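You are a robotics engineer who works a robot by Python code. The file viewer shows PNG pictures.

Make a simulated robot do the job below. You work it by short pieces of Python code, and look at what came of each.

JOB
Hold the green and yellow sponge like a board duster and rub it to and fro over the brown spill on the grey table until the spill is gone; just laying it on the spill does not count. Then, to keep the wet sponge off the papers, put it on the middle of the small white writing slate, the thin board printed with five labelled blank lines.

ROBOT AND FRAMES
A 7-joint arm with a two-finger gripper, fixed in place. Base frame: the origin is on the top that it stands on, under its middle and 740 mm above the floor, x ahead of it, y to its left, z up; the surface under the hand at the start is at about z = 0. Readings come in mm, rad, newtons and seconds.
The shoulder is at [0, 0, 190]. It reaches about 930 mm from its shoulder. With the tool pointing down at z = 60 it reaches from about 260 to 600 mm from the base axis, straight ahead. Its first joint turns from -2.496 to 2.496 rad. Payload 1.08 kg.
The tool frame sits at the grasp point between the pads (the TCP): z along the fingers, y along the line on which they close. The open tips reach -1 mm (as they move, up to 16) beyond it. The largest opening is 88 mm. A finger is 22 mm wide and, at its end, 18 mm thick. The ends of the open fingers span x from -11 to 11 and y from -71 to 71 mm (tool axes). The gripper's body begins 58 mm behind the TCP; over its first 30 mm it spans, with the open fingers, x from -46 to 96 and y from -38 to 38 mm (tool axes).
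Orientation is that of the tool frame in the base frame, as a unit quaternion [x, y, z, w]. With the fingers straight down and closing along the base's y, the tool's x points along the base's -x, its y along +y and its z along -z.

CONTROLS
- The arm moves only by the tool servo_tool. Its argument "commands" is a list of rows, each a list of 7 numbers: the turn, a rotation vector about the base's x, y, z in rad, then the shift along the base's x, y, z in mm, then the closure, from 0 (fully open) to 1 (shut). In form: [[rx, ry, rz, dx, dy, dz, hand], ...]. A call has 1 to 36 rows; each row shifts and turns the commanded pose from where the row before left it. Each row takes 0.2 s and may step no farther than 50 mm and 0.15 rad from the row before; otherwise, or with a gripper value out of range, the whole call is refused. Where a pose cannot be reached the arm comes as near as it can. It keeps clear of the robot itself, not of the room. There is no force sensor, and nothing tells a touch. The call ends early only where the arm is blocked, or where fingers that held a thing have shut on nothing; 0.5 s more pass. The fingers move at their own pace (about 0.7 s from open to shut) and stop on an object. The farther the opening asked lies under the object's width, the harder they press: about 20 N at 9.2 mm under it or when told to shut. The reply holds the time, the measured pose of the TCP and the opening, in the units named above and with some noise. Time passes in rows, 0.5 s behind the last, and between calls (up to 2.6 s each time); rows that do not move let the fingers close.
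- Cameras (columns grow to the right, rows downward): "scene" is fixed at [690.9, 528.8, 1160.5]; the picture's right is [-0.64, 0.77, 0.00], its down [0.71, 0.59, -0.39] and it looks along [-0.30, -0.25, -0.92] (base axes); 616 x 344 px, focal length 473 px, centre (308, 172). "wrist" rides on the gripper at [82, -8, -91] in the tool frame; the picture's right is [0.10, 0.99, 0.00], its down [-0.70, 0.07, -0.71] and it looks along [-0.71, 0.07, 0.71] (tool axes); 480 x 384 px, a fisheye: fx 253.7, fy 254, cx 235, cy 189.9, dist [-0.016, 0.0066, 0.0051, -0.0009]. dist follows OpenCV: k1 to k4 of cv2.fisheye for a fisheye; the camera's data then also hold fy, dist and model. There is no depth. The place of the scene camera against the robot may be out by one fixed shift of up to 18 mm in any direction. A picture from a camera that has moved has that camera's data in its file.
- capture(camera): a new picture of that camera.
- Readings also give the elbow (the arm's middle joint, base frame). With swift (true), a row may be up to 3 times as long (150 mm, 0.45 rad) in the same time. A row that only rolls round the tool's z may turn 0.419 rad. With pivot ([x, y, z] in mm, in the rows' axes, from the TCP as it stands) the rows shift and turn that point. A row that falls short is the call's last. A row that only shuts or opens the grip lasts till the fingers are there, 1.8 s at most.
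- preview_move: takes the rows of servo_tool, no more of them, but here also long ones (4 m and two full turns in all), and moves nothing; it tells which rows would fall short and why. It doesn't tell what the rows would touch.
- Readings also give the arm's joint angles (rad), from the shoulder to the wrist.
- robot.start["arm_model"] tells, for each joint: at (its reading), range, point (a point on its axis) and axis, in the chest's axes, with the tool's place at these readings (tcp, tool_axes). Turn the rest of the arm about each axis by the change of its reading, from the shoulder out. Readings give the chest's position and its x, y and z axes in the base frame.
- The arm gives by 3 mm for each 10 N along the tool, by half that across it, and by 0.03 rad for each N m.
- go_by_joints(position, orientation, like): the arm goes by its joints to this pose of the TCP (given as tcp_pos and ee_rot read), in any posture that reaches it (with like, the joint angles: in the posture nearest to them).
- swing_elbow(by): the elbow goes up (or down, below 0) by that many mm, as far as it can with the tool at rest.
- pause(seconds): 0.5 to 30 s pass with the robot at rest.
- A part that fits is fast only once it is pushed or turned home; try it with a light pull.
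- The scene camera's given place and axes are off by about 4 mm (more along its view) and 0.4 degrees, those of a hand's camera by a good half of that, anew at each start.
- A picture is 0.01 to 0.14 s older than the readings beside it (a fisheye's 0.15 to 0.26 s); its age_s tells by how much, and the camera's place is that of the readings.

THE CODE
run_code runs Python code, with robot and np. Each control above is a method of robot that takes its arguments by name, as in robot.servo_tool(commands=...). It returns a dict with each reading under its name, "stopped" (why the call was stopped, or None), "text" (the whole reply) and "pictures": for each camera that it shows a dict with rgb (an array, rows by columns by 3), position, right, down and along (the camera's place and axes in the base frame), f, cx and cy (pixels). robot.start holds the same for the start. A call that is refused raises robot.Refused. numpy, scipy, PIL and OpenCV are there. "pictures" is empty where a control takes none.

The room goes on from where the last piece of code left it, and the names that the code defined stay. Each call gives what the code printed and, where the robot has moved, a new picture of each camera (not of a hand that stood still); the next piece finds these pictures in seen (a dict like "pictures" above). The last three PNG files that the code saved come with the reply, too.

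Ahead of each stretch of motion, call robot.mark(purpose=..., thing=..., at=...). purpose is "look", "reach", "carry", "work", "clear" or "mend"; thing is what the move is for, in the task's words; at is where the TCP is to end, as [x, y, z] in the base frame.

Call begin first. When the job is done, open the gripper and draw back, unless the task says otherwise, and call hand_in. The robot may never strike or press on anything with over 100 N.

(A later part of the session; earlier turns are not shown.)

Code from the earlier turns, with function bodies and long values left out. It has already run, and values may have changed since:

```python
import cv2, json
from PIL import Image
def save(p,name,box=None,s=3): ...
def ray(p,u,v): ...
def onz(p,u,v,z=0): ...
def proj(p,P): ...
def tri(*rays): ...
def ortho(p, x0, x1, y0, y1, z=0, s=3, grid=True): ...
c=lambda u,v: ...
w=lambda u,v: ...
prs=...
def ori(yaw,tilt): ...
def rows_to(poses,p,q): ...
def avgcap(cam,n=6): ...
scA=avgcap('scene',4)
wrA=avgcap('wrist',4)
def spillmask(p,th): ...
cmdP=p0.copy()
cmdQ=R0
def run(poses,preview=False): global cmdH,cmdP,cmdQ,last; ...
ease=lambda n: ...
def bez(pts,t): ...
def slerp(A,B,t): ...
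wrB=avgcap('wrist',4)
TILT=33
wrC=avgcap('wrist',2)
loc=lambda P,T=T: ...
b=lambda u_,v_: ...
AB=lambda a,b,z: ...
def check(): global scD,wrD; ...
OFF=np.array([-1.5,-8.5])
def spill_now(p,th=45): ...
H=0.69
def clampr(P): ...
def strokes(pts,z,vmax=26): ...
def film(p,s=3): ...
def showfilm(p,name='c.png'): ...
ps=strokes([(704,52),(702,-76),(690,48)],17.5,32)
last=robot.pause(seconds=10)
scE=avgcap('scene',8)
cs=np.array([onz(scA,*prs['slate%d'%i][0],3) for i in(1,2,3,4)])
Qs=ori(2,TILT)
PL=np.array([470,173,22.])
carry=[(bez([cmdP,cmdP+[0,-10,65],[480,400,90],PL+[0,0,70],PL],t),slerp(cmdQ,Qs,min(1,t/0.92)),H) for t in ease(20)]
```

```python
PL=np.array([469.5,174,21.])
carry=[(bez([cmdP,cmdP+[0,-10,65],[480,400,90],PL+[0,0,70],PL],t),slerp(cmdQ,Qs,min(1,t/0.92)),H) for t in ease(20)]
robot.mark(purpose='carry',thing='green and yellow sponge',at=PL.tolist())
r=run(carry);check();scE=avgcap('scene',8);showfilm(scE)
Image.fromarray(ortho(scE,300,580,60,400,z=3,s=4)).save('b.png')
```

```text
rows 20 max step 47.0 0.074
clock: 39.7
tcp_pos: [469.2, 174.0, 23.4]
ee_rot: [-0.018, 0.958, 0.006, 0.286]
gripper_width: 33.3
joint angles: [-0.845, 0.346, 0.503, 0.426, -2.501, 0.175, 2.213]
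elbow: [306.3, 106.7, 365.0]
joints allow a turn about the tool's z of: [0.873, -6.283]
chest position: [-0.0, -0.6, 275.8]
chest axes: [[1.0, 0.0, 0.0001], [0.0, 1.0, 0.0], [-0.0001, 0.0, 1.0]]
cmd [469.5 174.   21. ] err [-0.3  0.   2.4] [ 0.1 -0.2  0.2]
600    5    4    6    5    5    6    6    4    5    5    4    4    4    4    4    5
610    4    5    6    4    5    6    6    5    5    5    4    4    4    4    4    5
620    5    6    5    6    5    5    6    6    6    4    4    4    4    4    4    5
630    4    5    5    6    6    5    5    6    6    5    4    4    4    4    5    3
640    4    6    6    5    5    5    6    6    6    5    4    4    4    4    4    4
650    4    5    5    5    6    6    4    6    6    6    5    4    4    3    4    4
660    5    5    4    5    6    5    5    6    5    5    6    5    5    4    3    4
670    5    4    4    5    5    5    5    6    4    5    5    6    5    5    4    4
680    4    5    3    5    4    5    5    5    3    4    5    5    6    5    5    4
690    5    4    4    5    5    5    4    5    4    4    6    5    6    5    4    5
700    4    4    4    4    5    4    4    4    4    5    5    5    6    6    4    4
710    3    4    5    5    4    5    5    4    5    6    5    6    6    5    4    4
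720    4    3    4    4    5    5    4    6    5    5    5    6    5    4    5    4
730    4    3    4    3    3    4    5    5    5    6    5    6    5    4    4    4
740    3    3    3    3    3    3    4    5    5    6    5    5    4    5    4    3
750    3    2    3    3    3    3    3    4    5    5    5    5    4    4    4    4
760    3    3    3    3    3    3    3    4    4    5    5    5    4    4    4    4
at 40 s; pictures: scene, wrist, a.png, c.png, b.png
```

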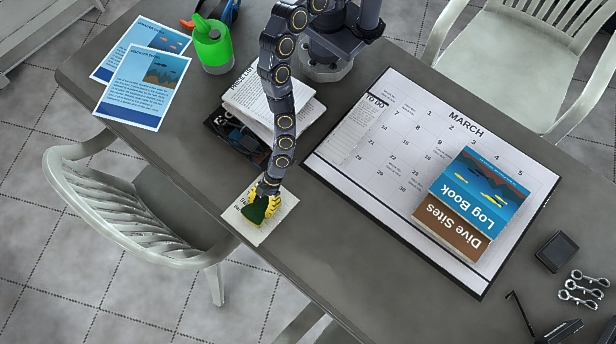

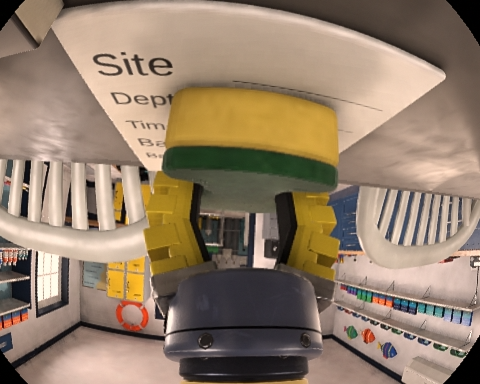

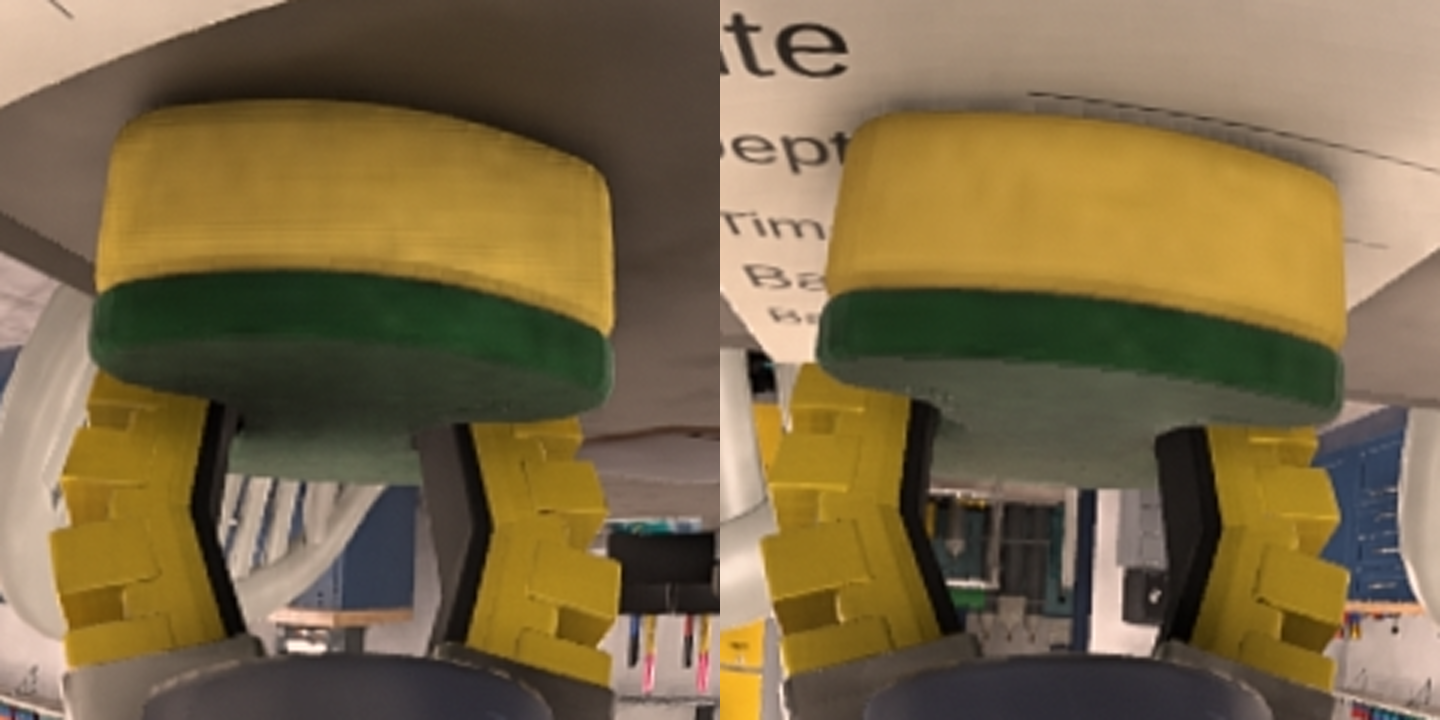

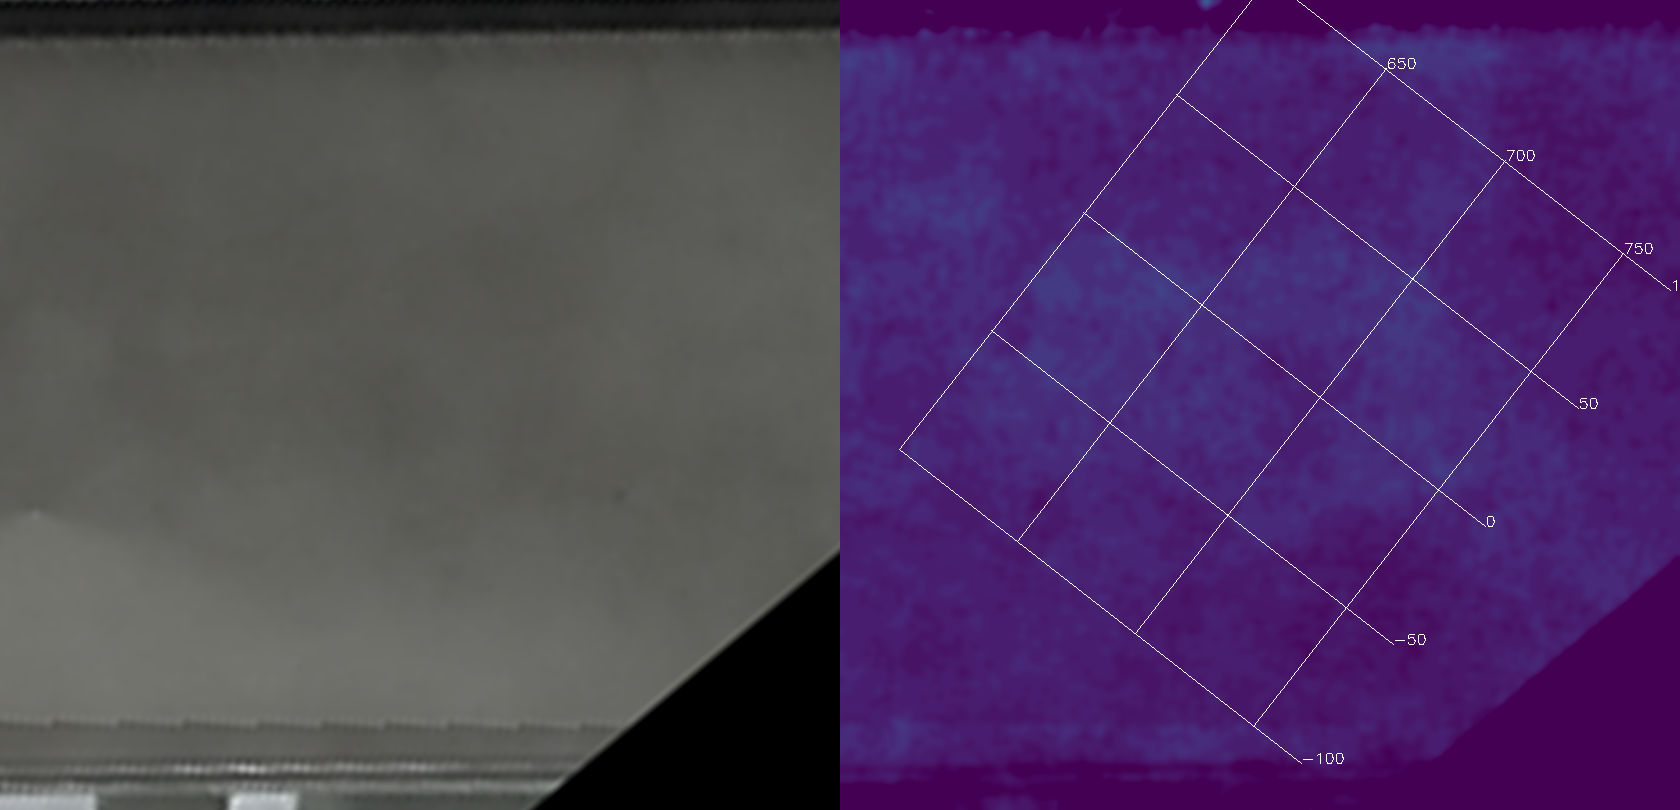

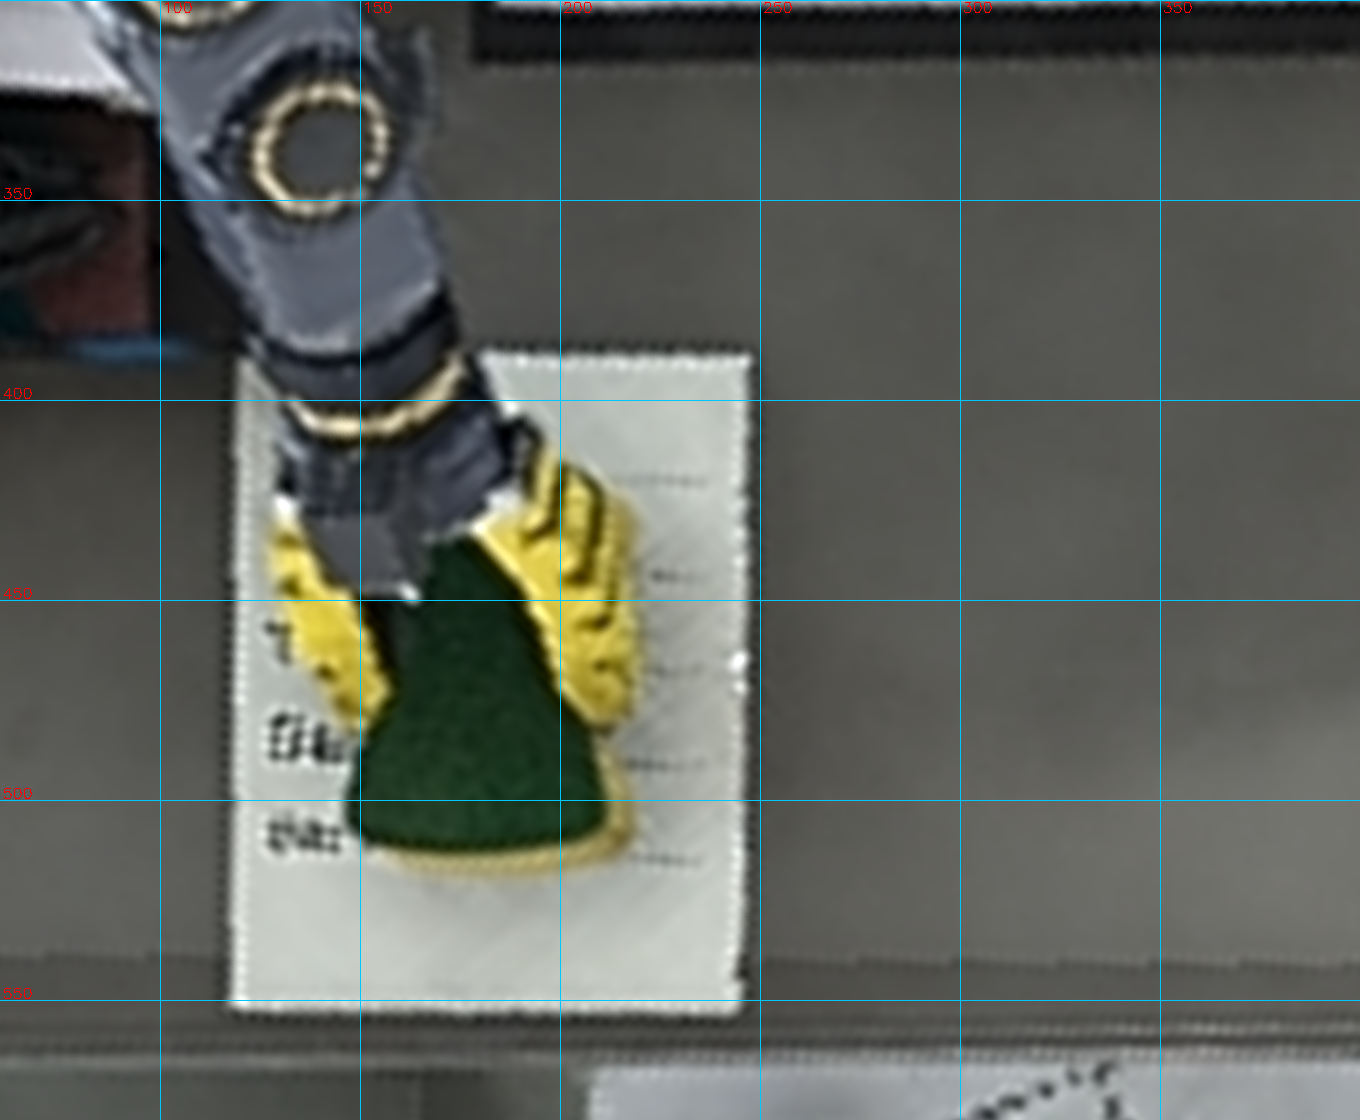

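```python
def st_(p):
    im=ortho(p,330,540,400,680,s=3,grid=False).astype(float);return np.clip((im-np.median(im[:100],axis=(0,1)))*5+128,0,255).astype(np.uint8)
Image.fromarray(np.hstack([st_(scA),st_(scE)])).save('a.png')
UP=PL+[-15,0,135]
ret=[(PL,Qs,0.35),(PL+[0,0,1],Qs,0.),(PL+[0,0,2],Qs,0.),(PL+[0,0,3],Qs,0.)]+[(PL+[0,0,3]+(UP-PL-[0,0,3])*t,Qs,0.) for t in ease(8)]
run(ret,True);
```

```text
rows 12 max step 25.4 0.0
every row is in reach
at 40 s; pictures: scene, wrist, a.png
```

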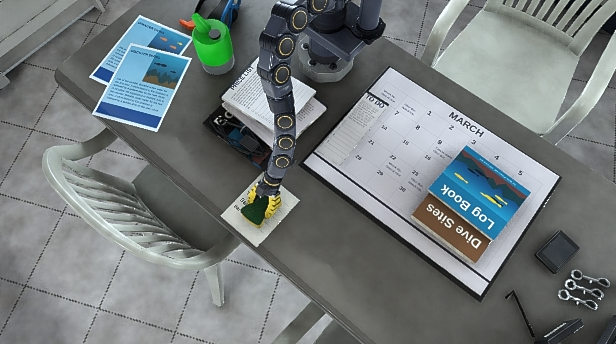

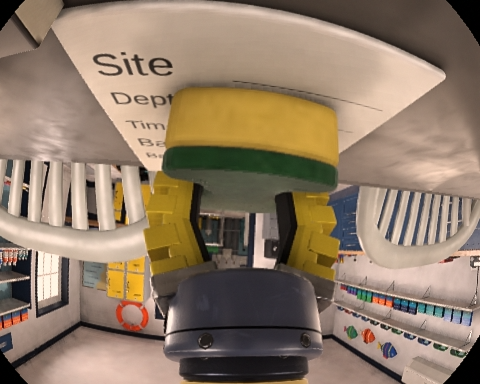

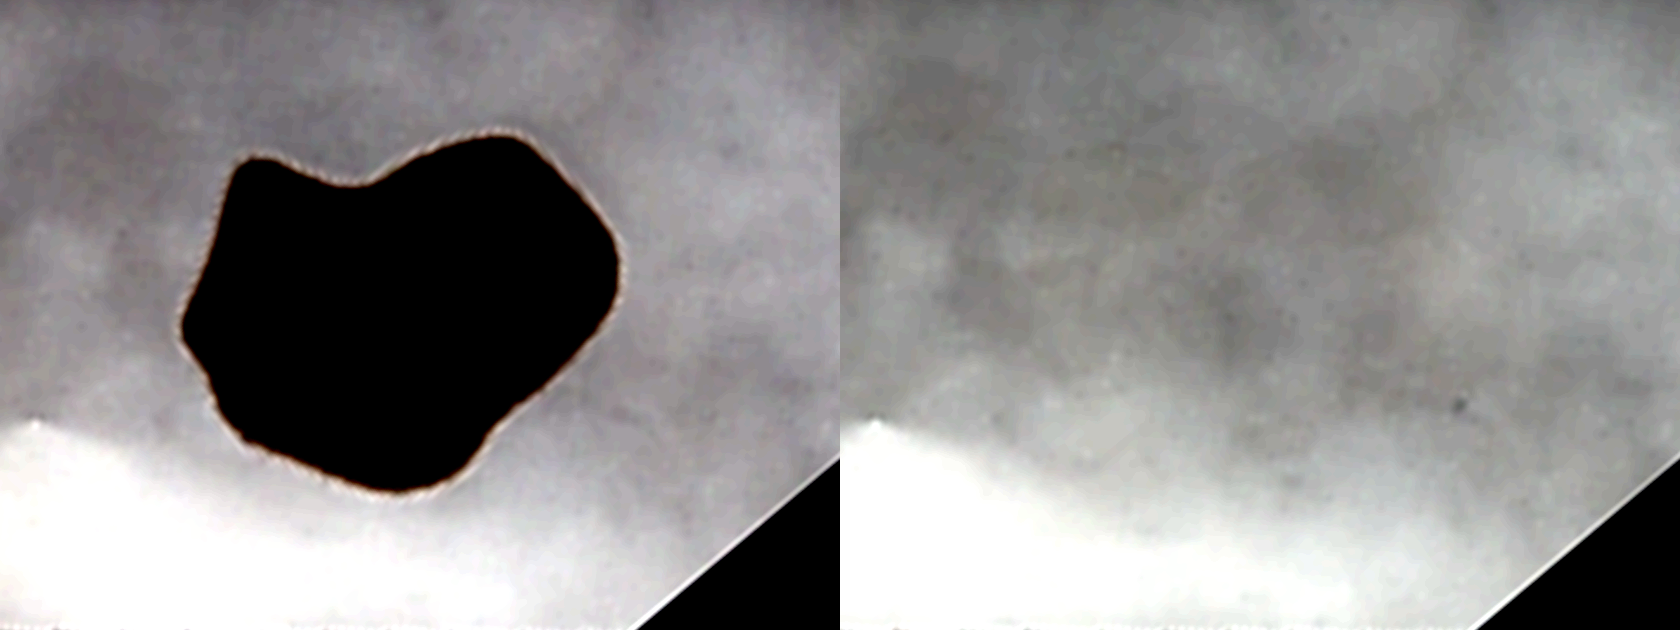

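```python
robot.mark(purpose='clear',thing='green and yellow sponge',at=UP.tolist())
ret=[(PL,Qs,0.)]+[(PL+(UP-PL)*t,Qs,0.) for t in ease(8)]
r=run(ret)
scF=avgcap('scene',8);wrF=avgcap('wrist',2)
Image.fromarray(np.vstack([cv2.resize(p['rgb'],None,fx=2,fy=2,interpolation=cv2.INTER_CUBIC) for p in(scA,scF)])).save('a.png')
Image.fromarray(np.hstack([ortho(p,360,580,80,280,z=3,s=4) for p in(scA,scF)])).save('b.png')
Image.fromarray(np.hstack([st_(scE),st_(scF)])).save('c.png')
im=ortho(scF,380,560,110,260,z=32,s=1,grid=False).astype(int);m=(im[...,1]>im[...,0]+12)&(im[...,1]<130)
print('sponge centre',np.argwhere(m).mean(0)+[380,110],'slate centre',cs.mean(0))
```

```text
rows 9 max step 26.0 0.0
clock: 42.4
tcp_pos: [454.6, 174.5, 155.0]
ee_rot: [-0.017, 0.959, 0.005, 0.282]
gripper_width: 88.0
joint angles: [-0.651, 0.209, 0.323, 0.494, -1.95, 0.19, 1.871]
elbow: [275.3, 82.2, 484.5]
joints allow a turn about the tool's z of: [1.396, -6.283]
chest position: [-0.0, -0.6, 275.8]
chest axes: [[1.0, 0.0, 0.0], [0.0, 1.0, 0.0], [0.0, 0.0, 1.0]]
cmd [454.5 174.  156. ] err [ 0.1  0.5 -1. ] [-0.   0.2  0. ]
sponge centre [469.1 185.2] slate centre [469.7 182.6   3. ]
at 42 s; pictures: scene, wrist, a.png, b.png, c.png
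```

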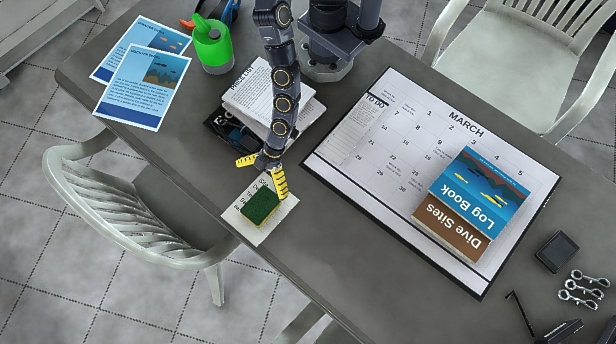

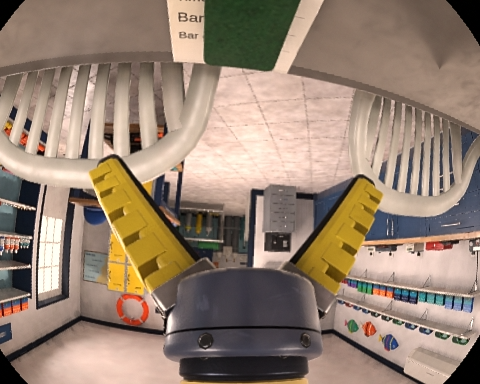

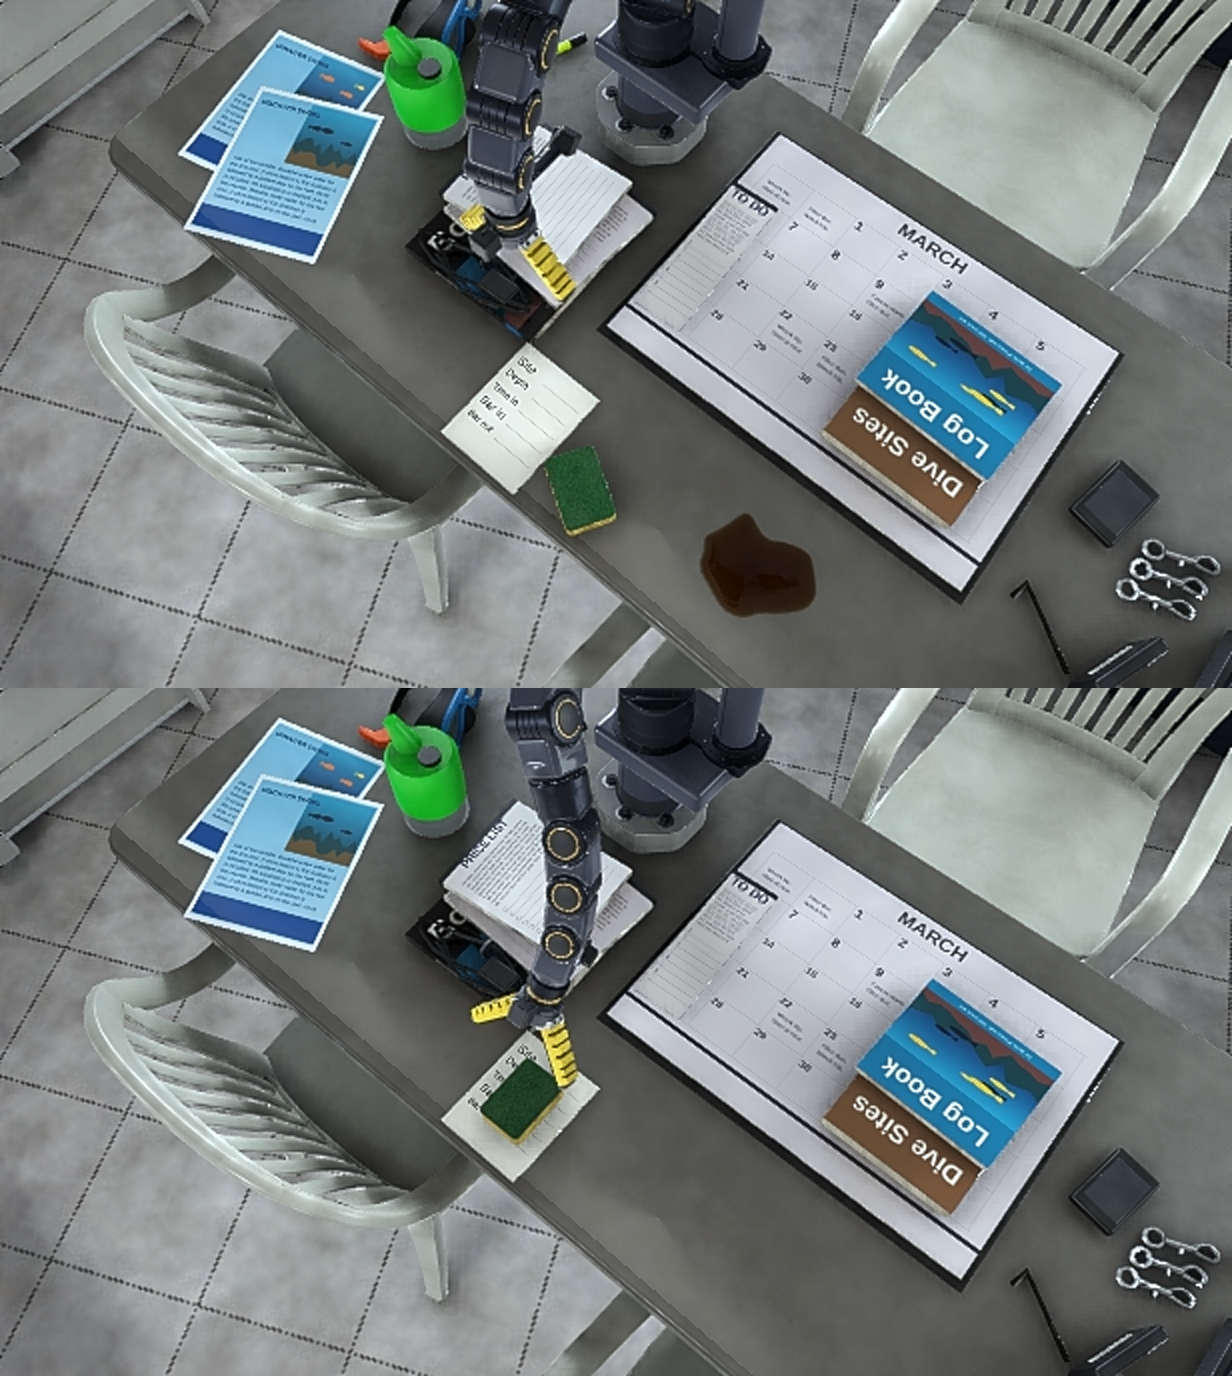

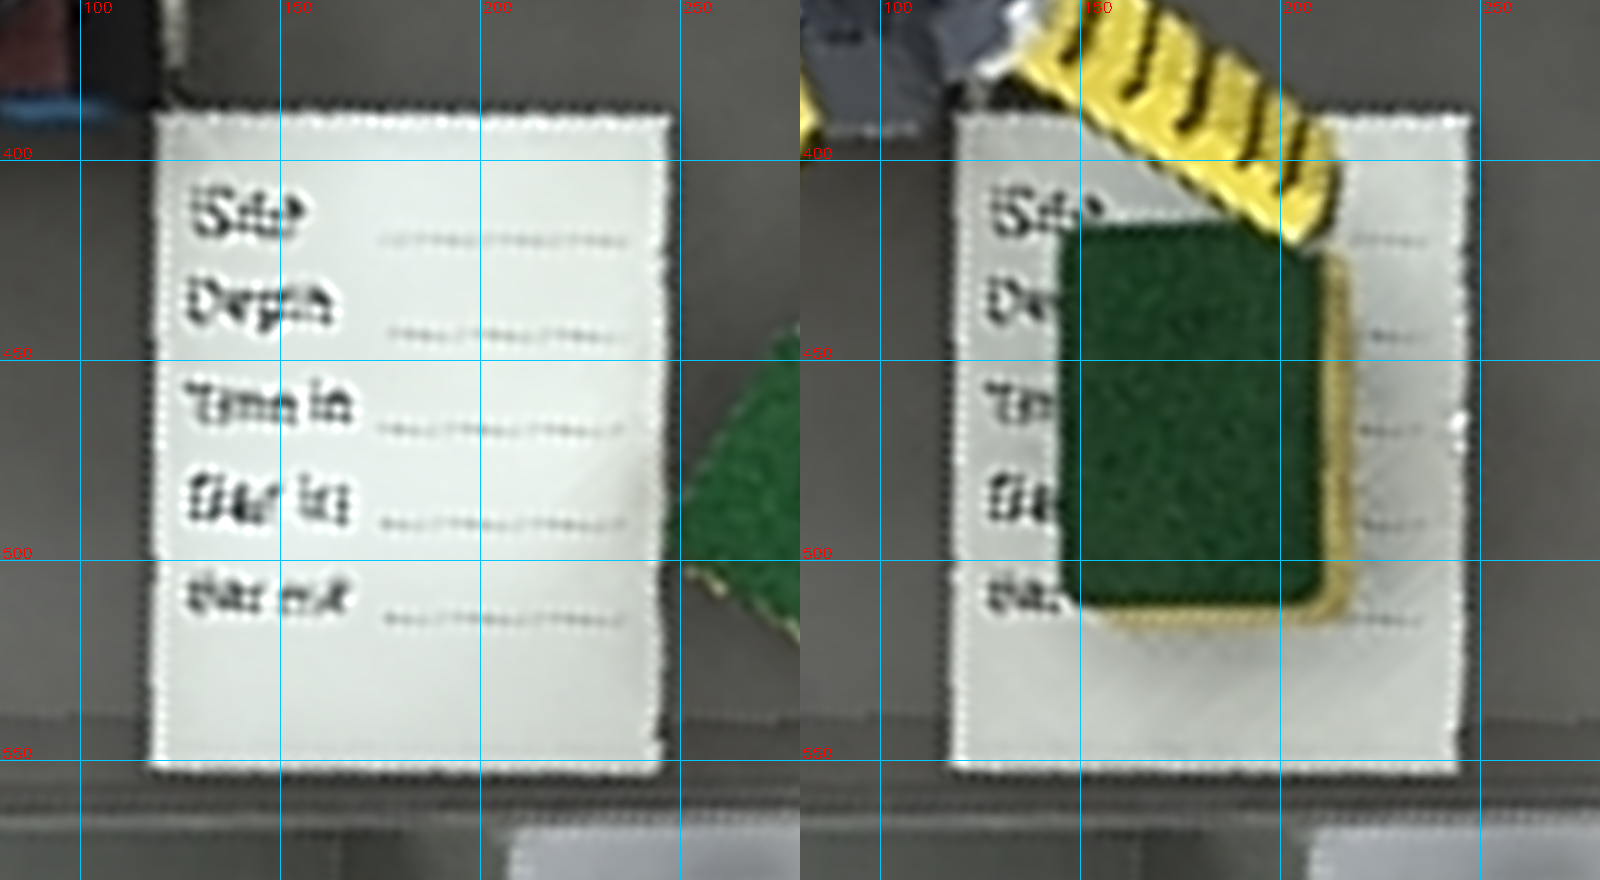

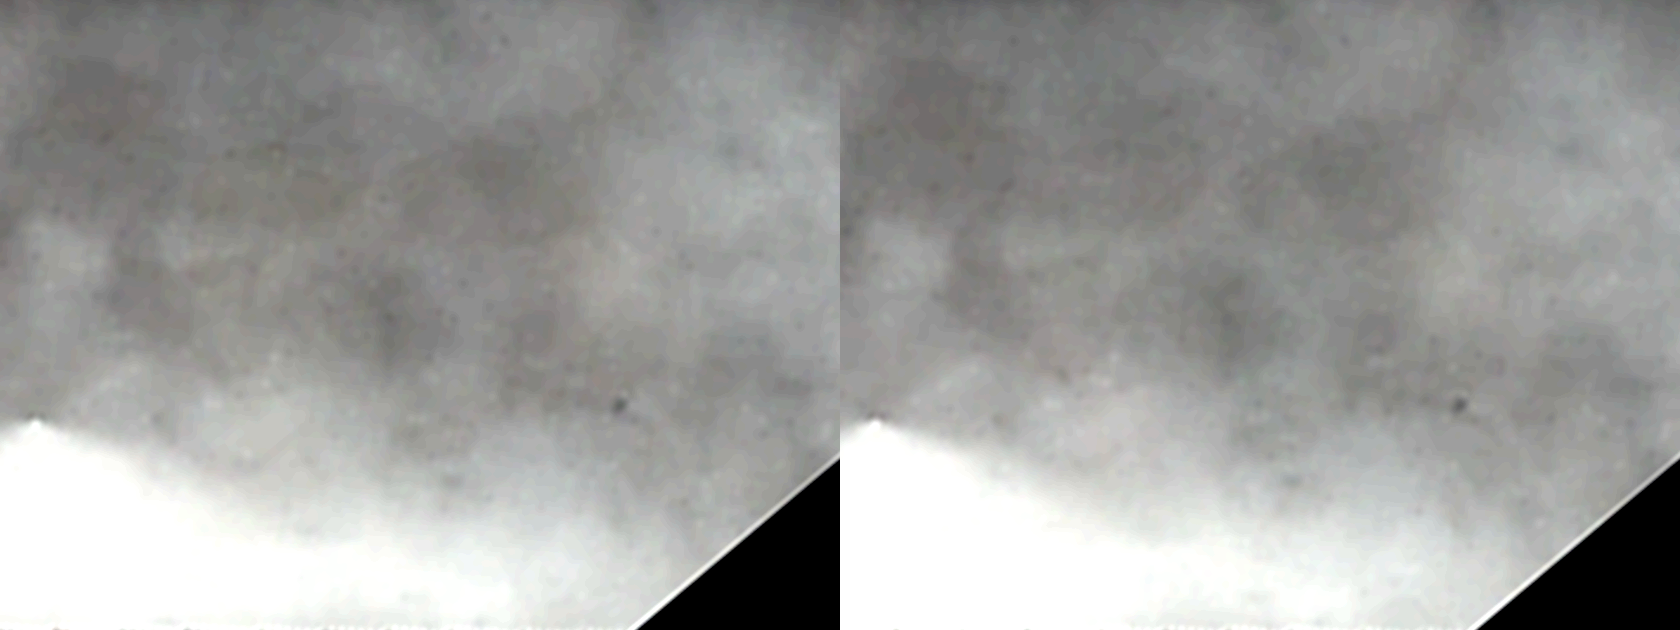

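Request:
hand_in()

```text
Handed in.
```

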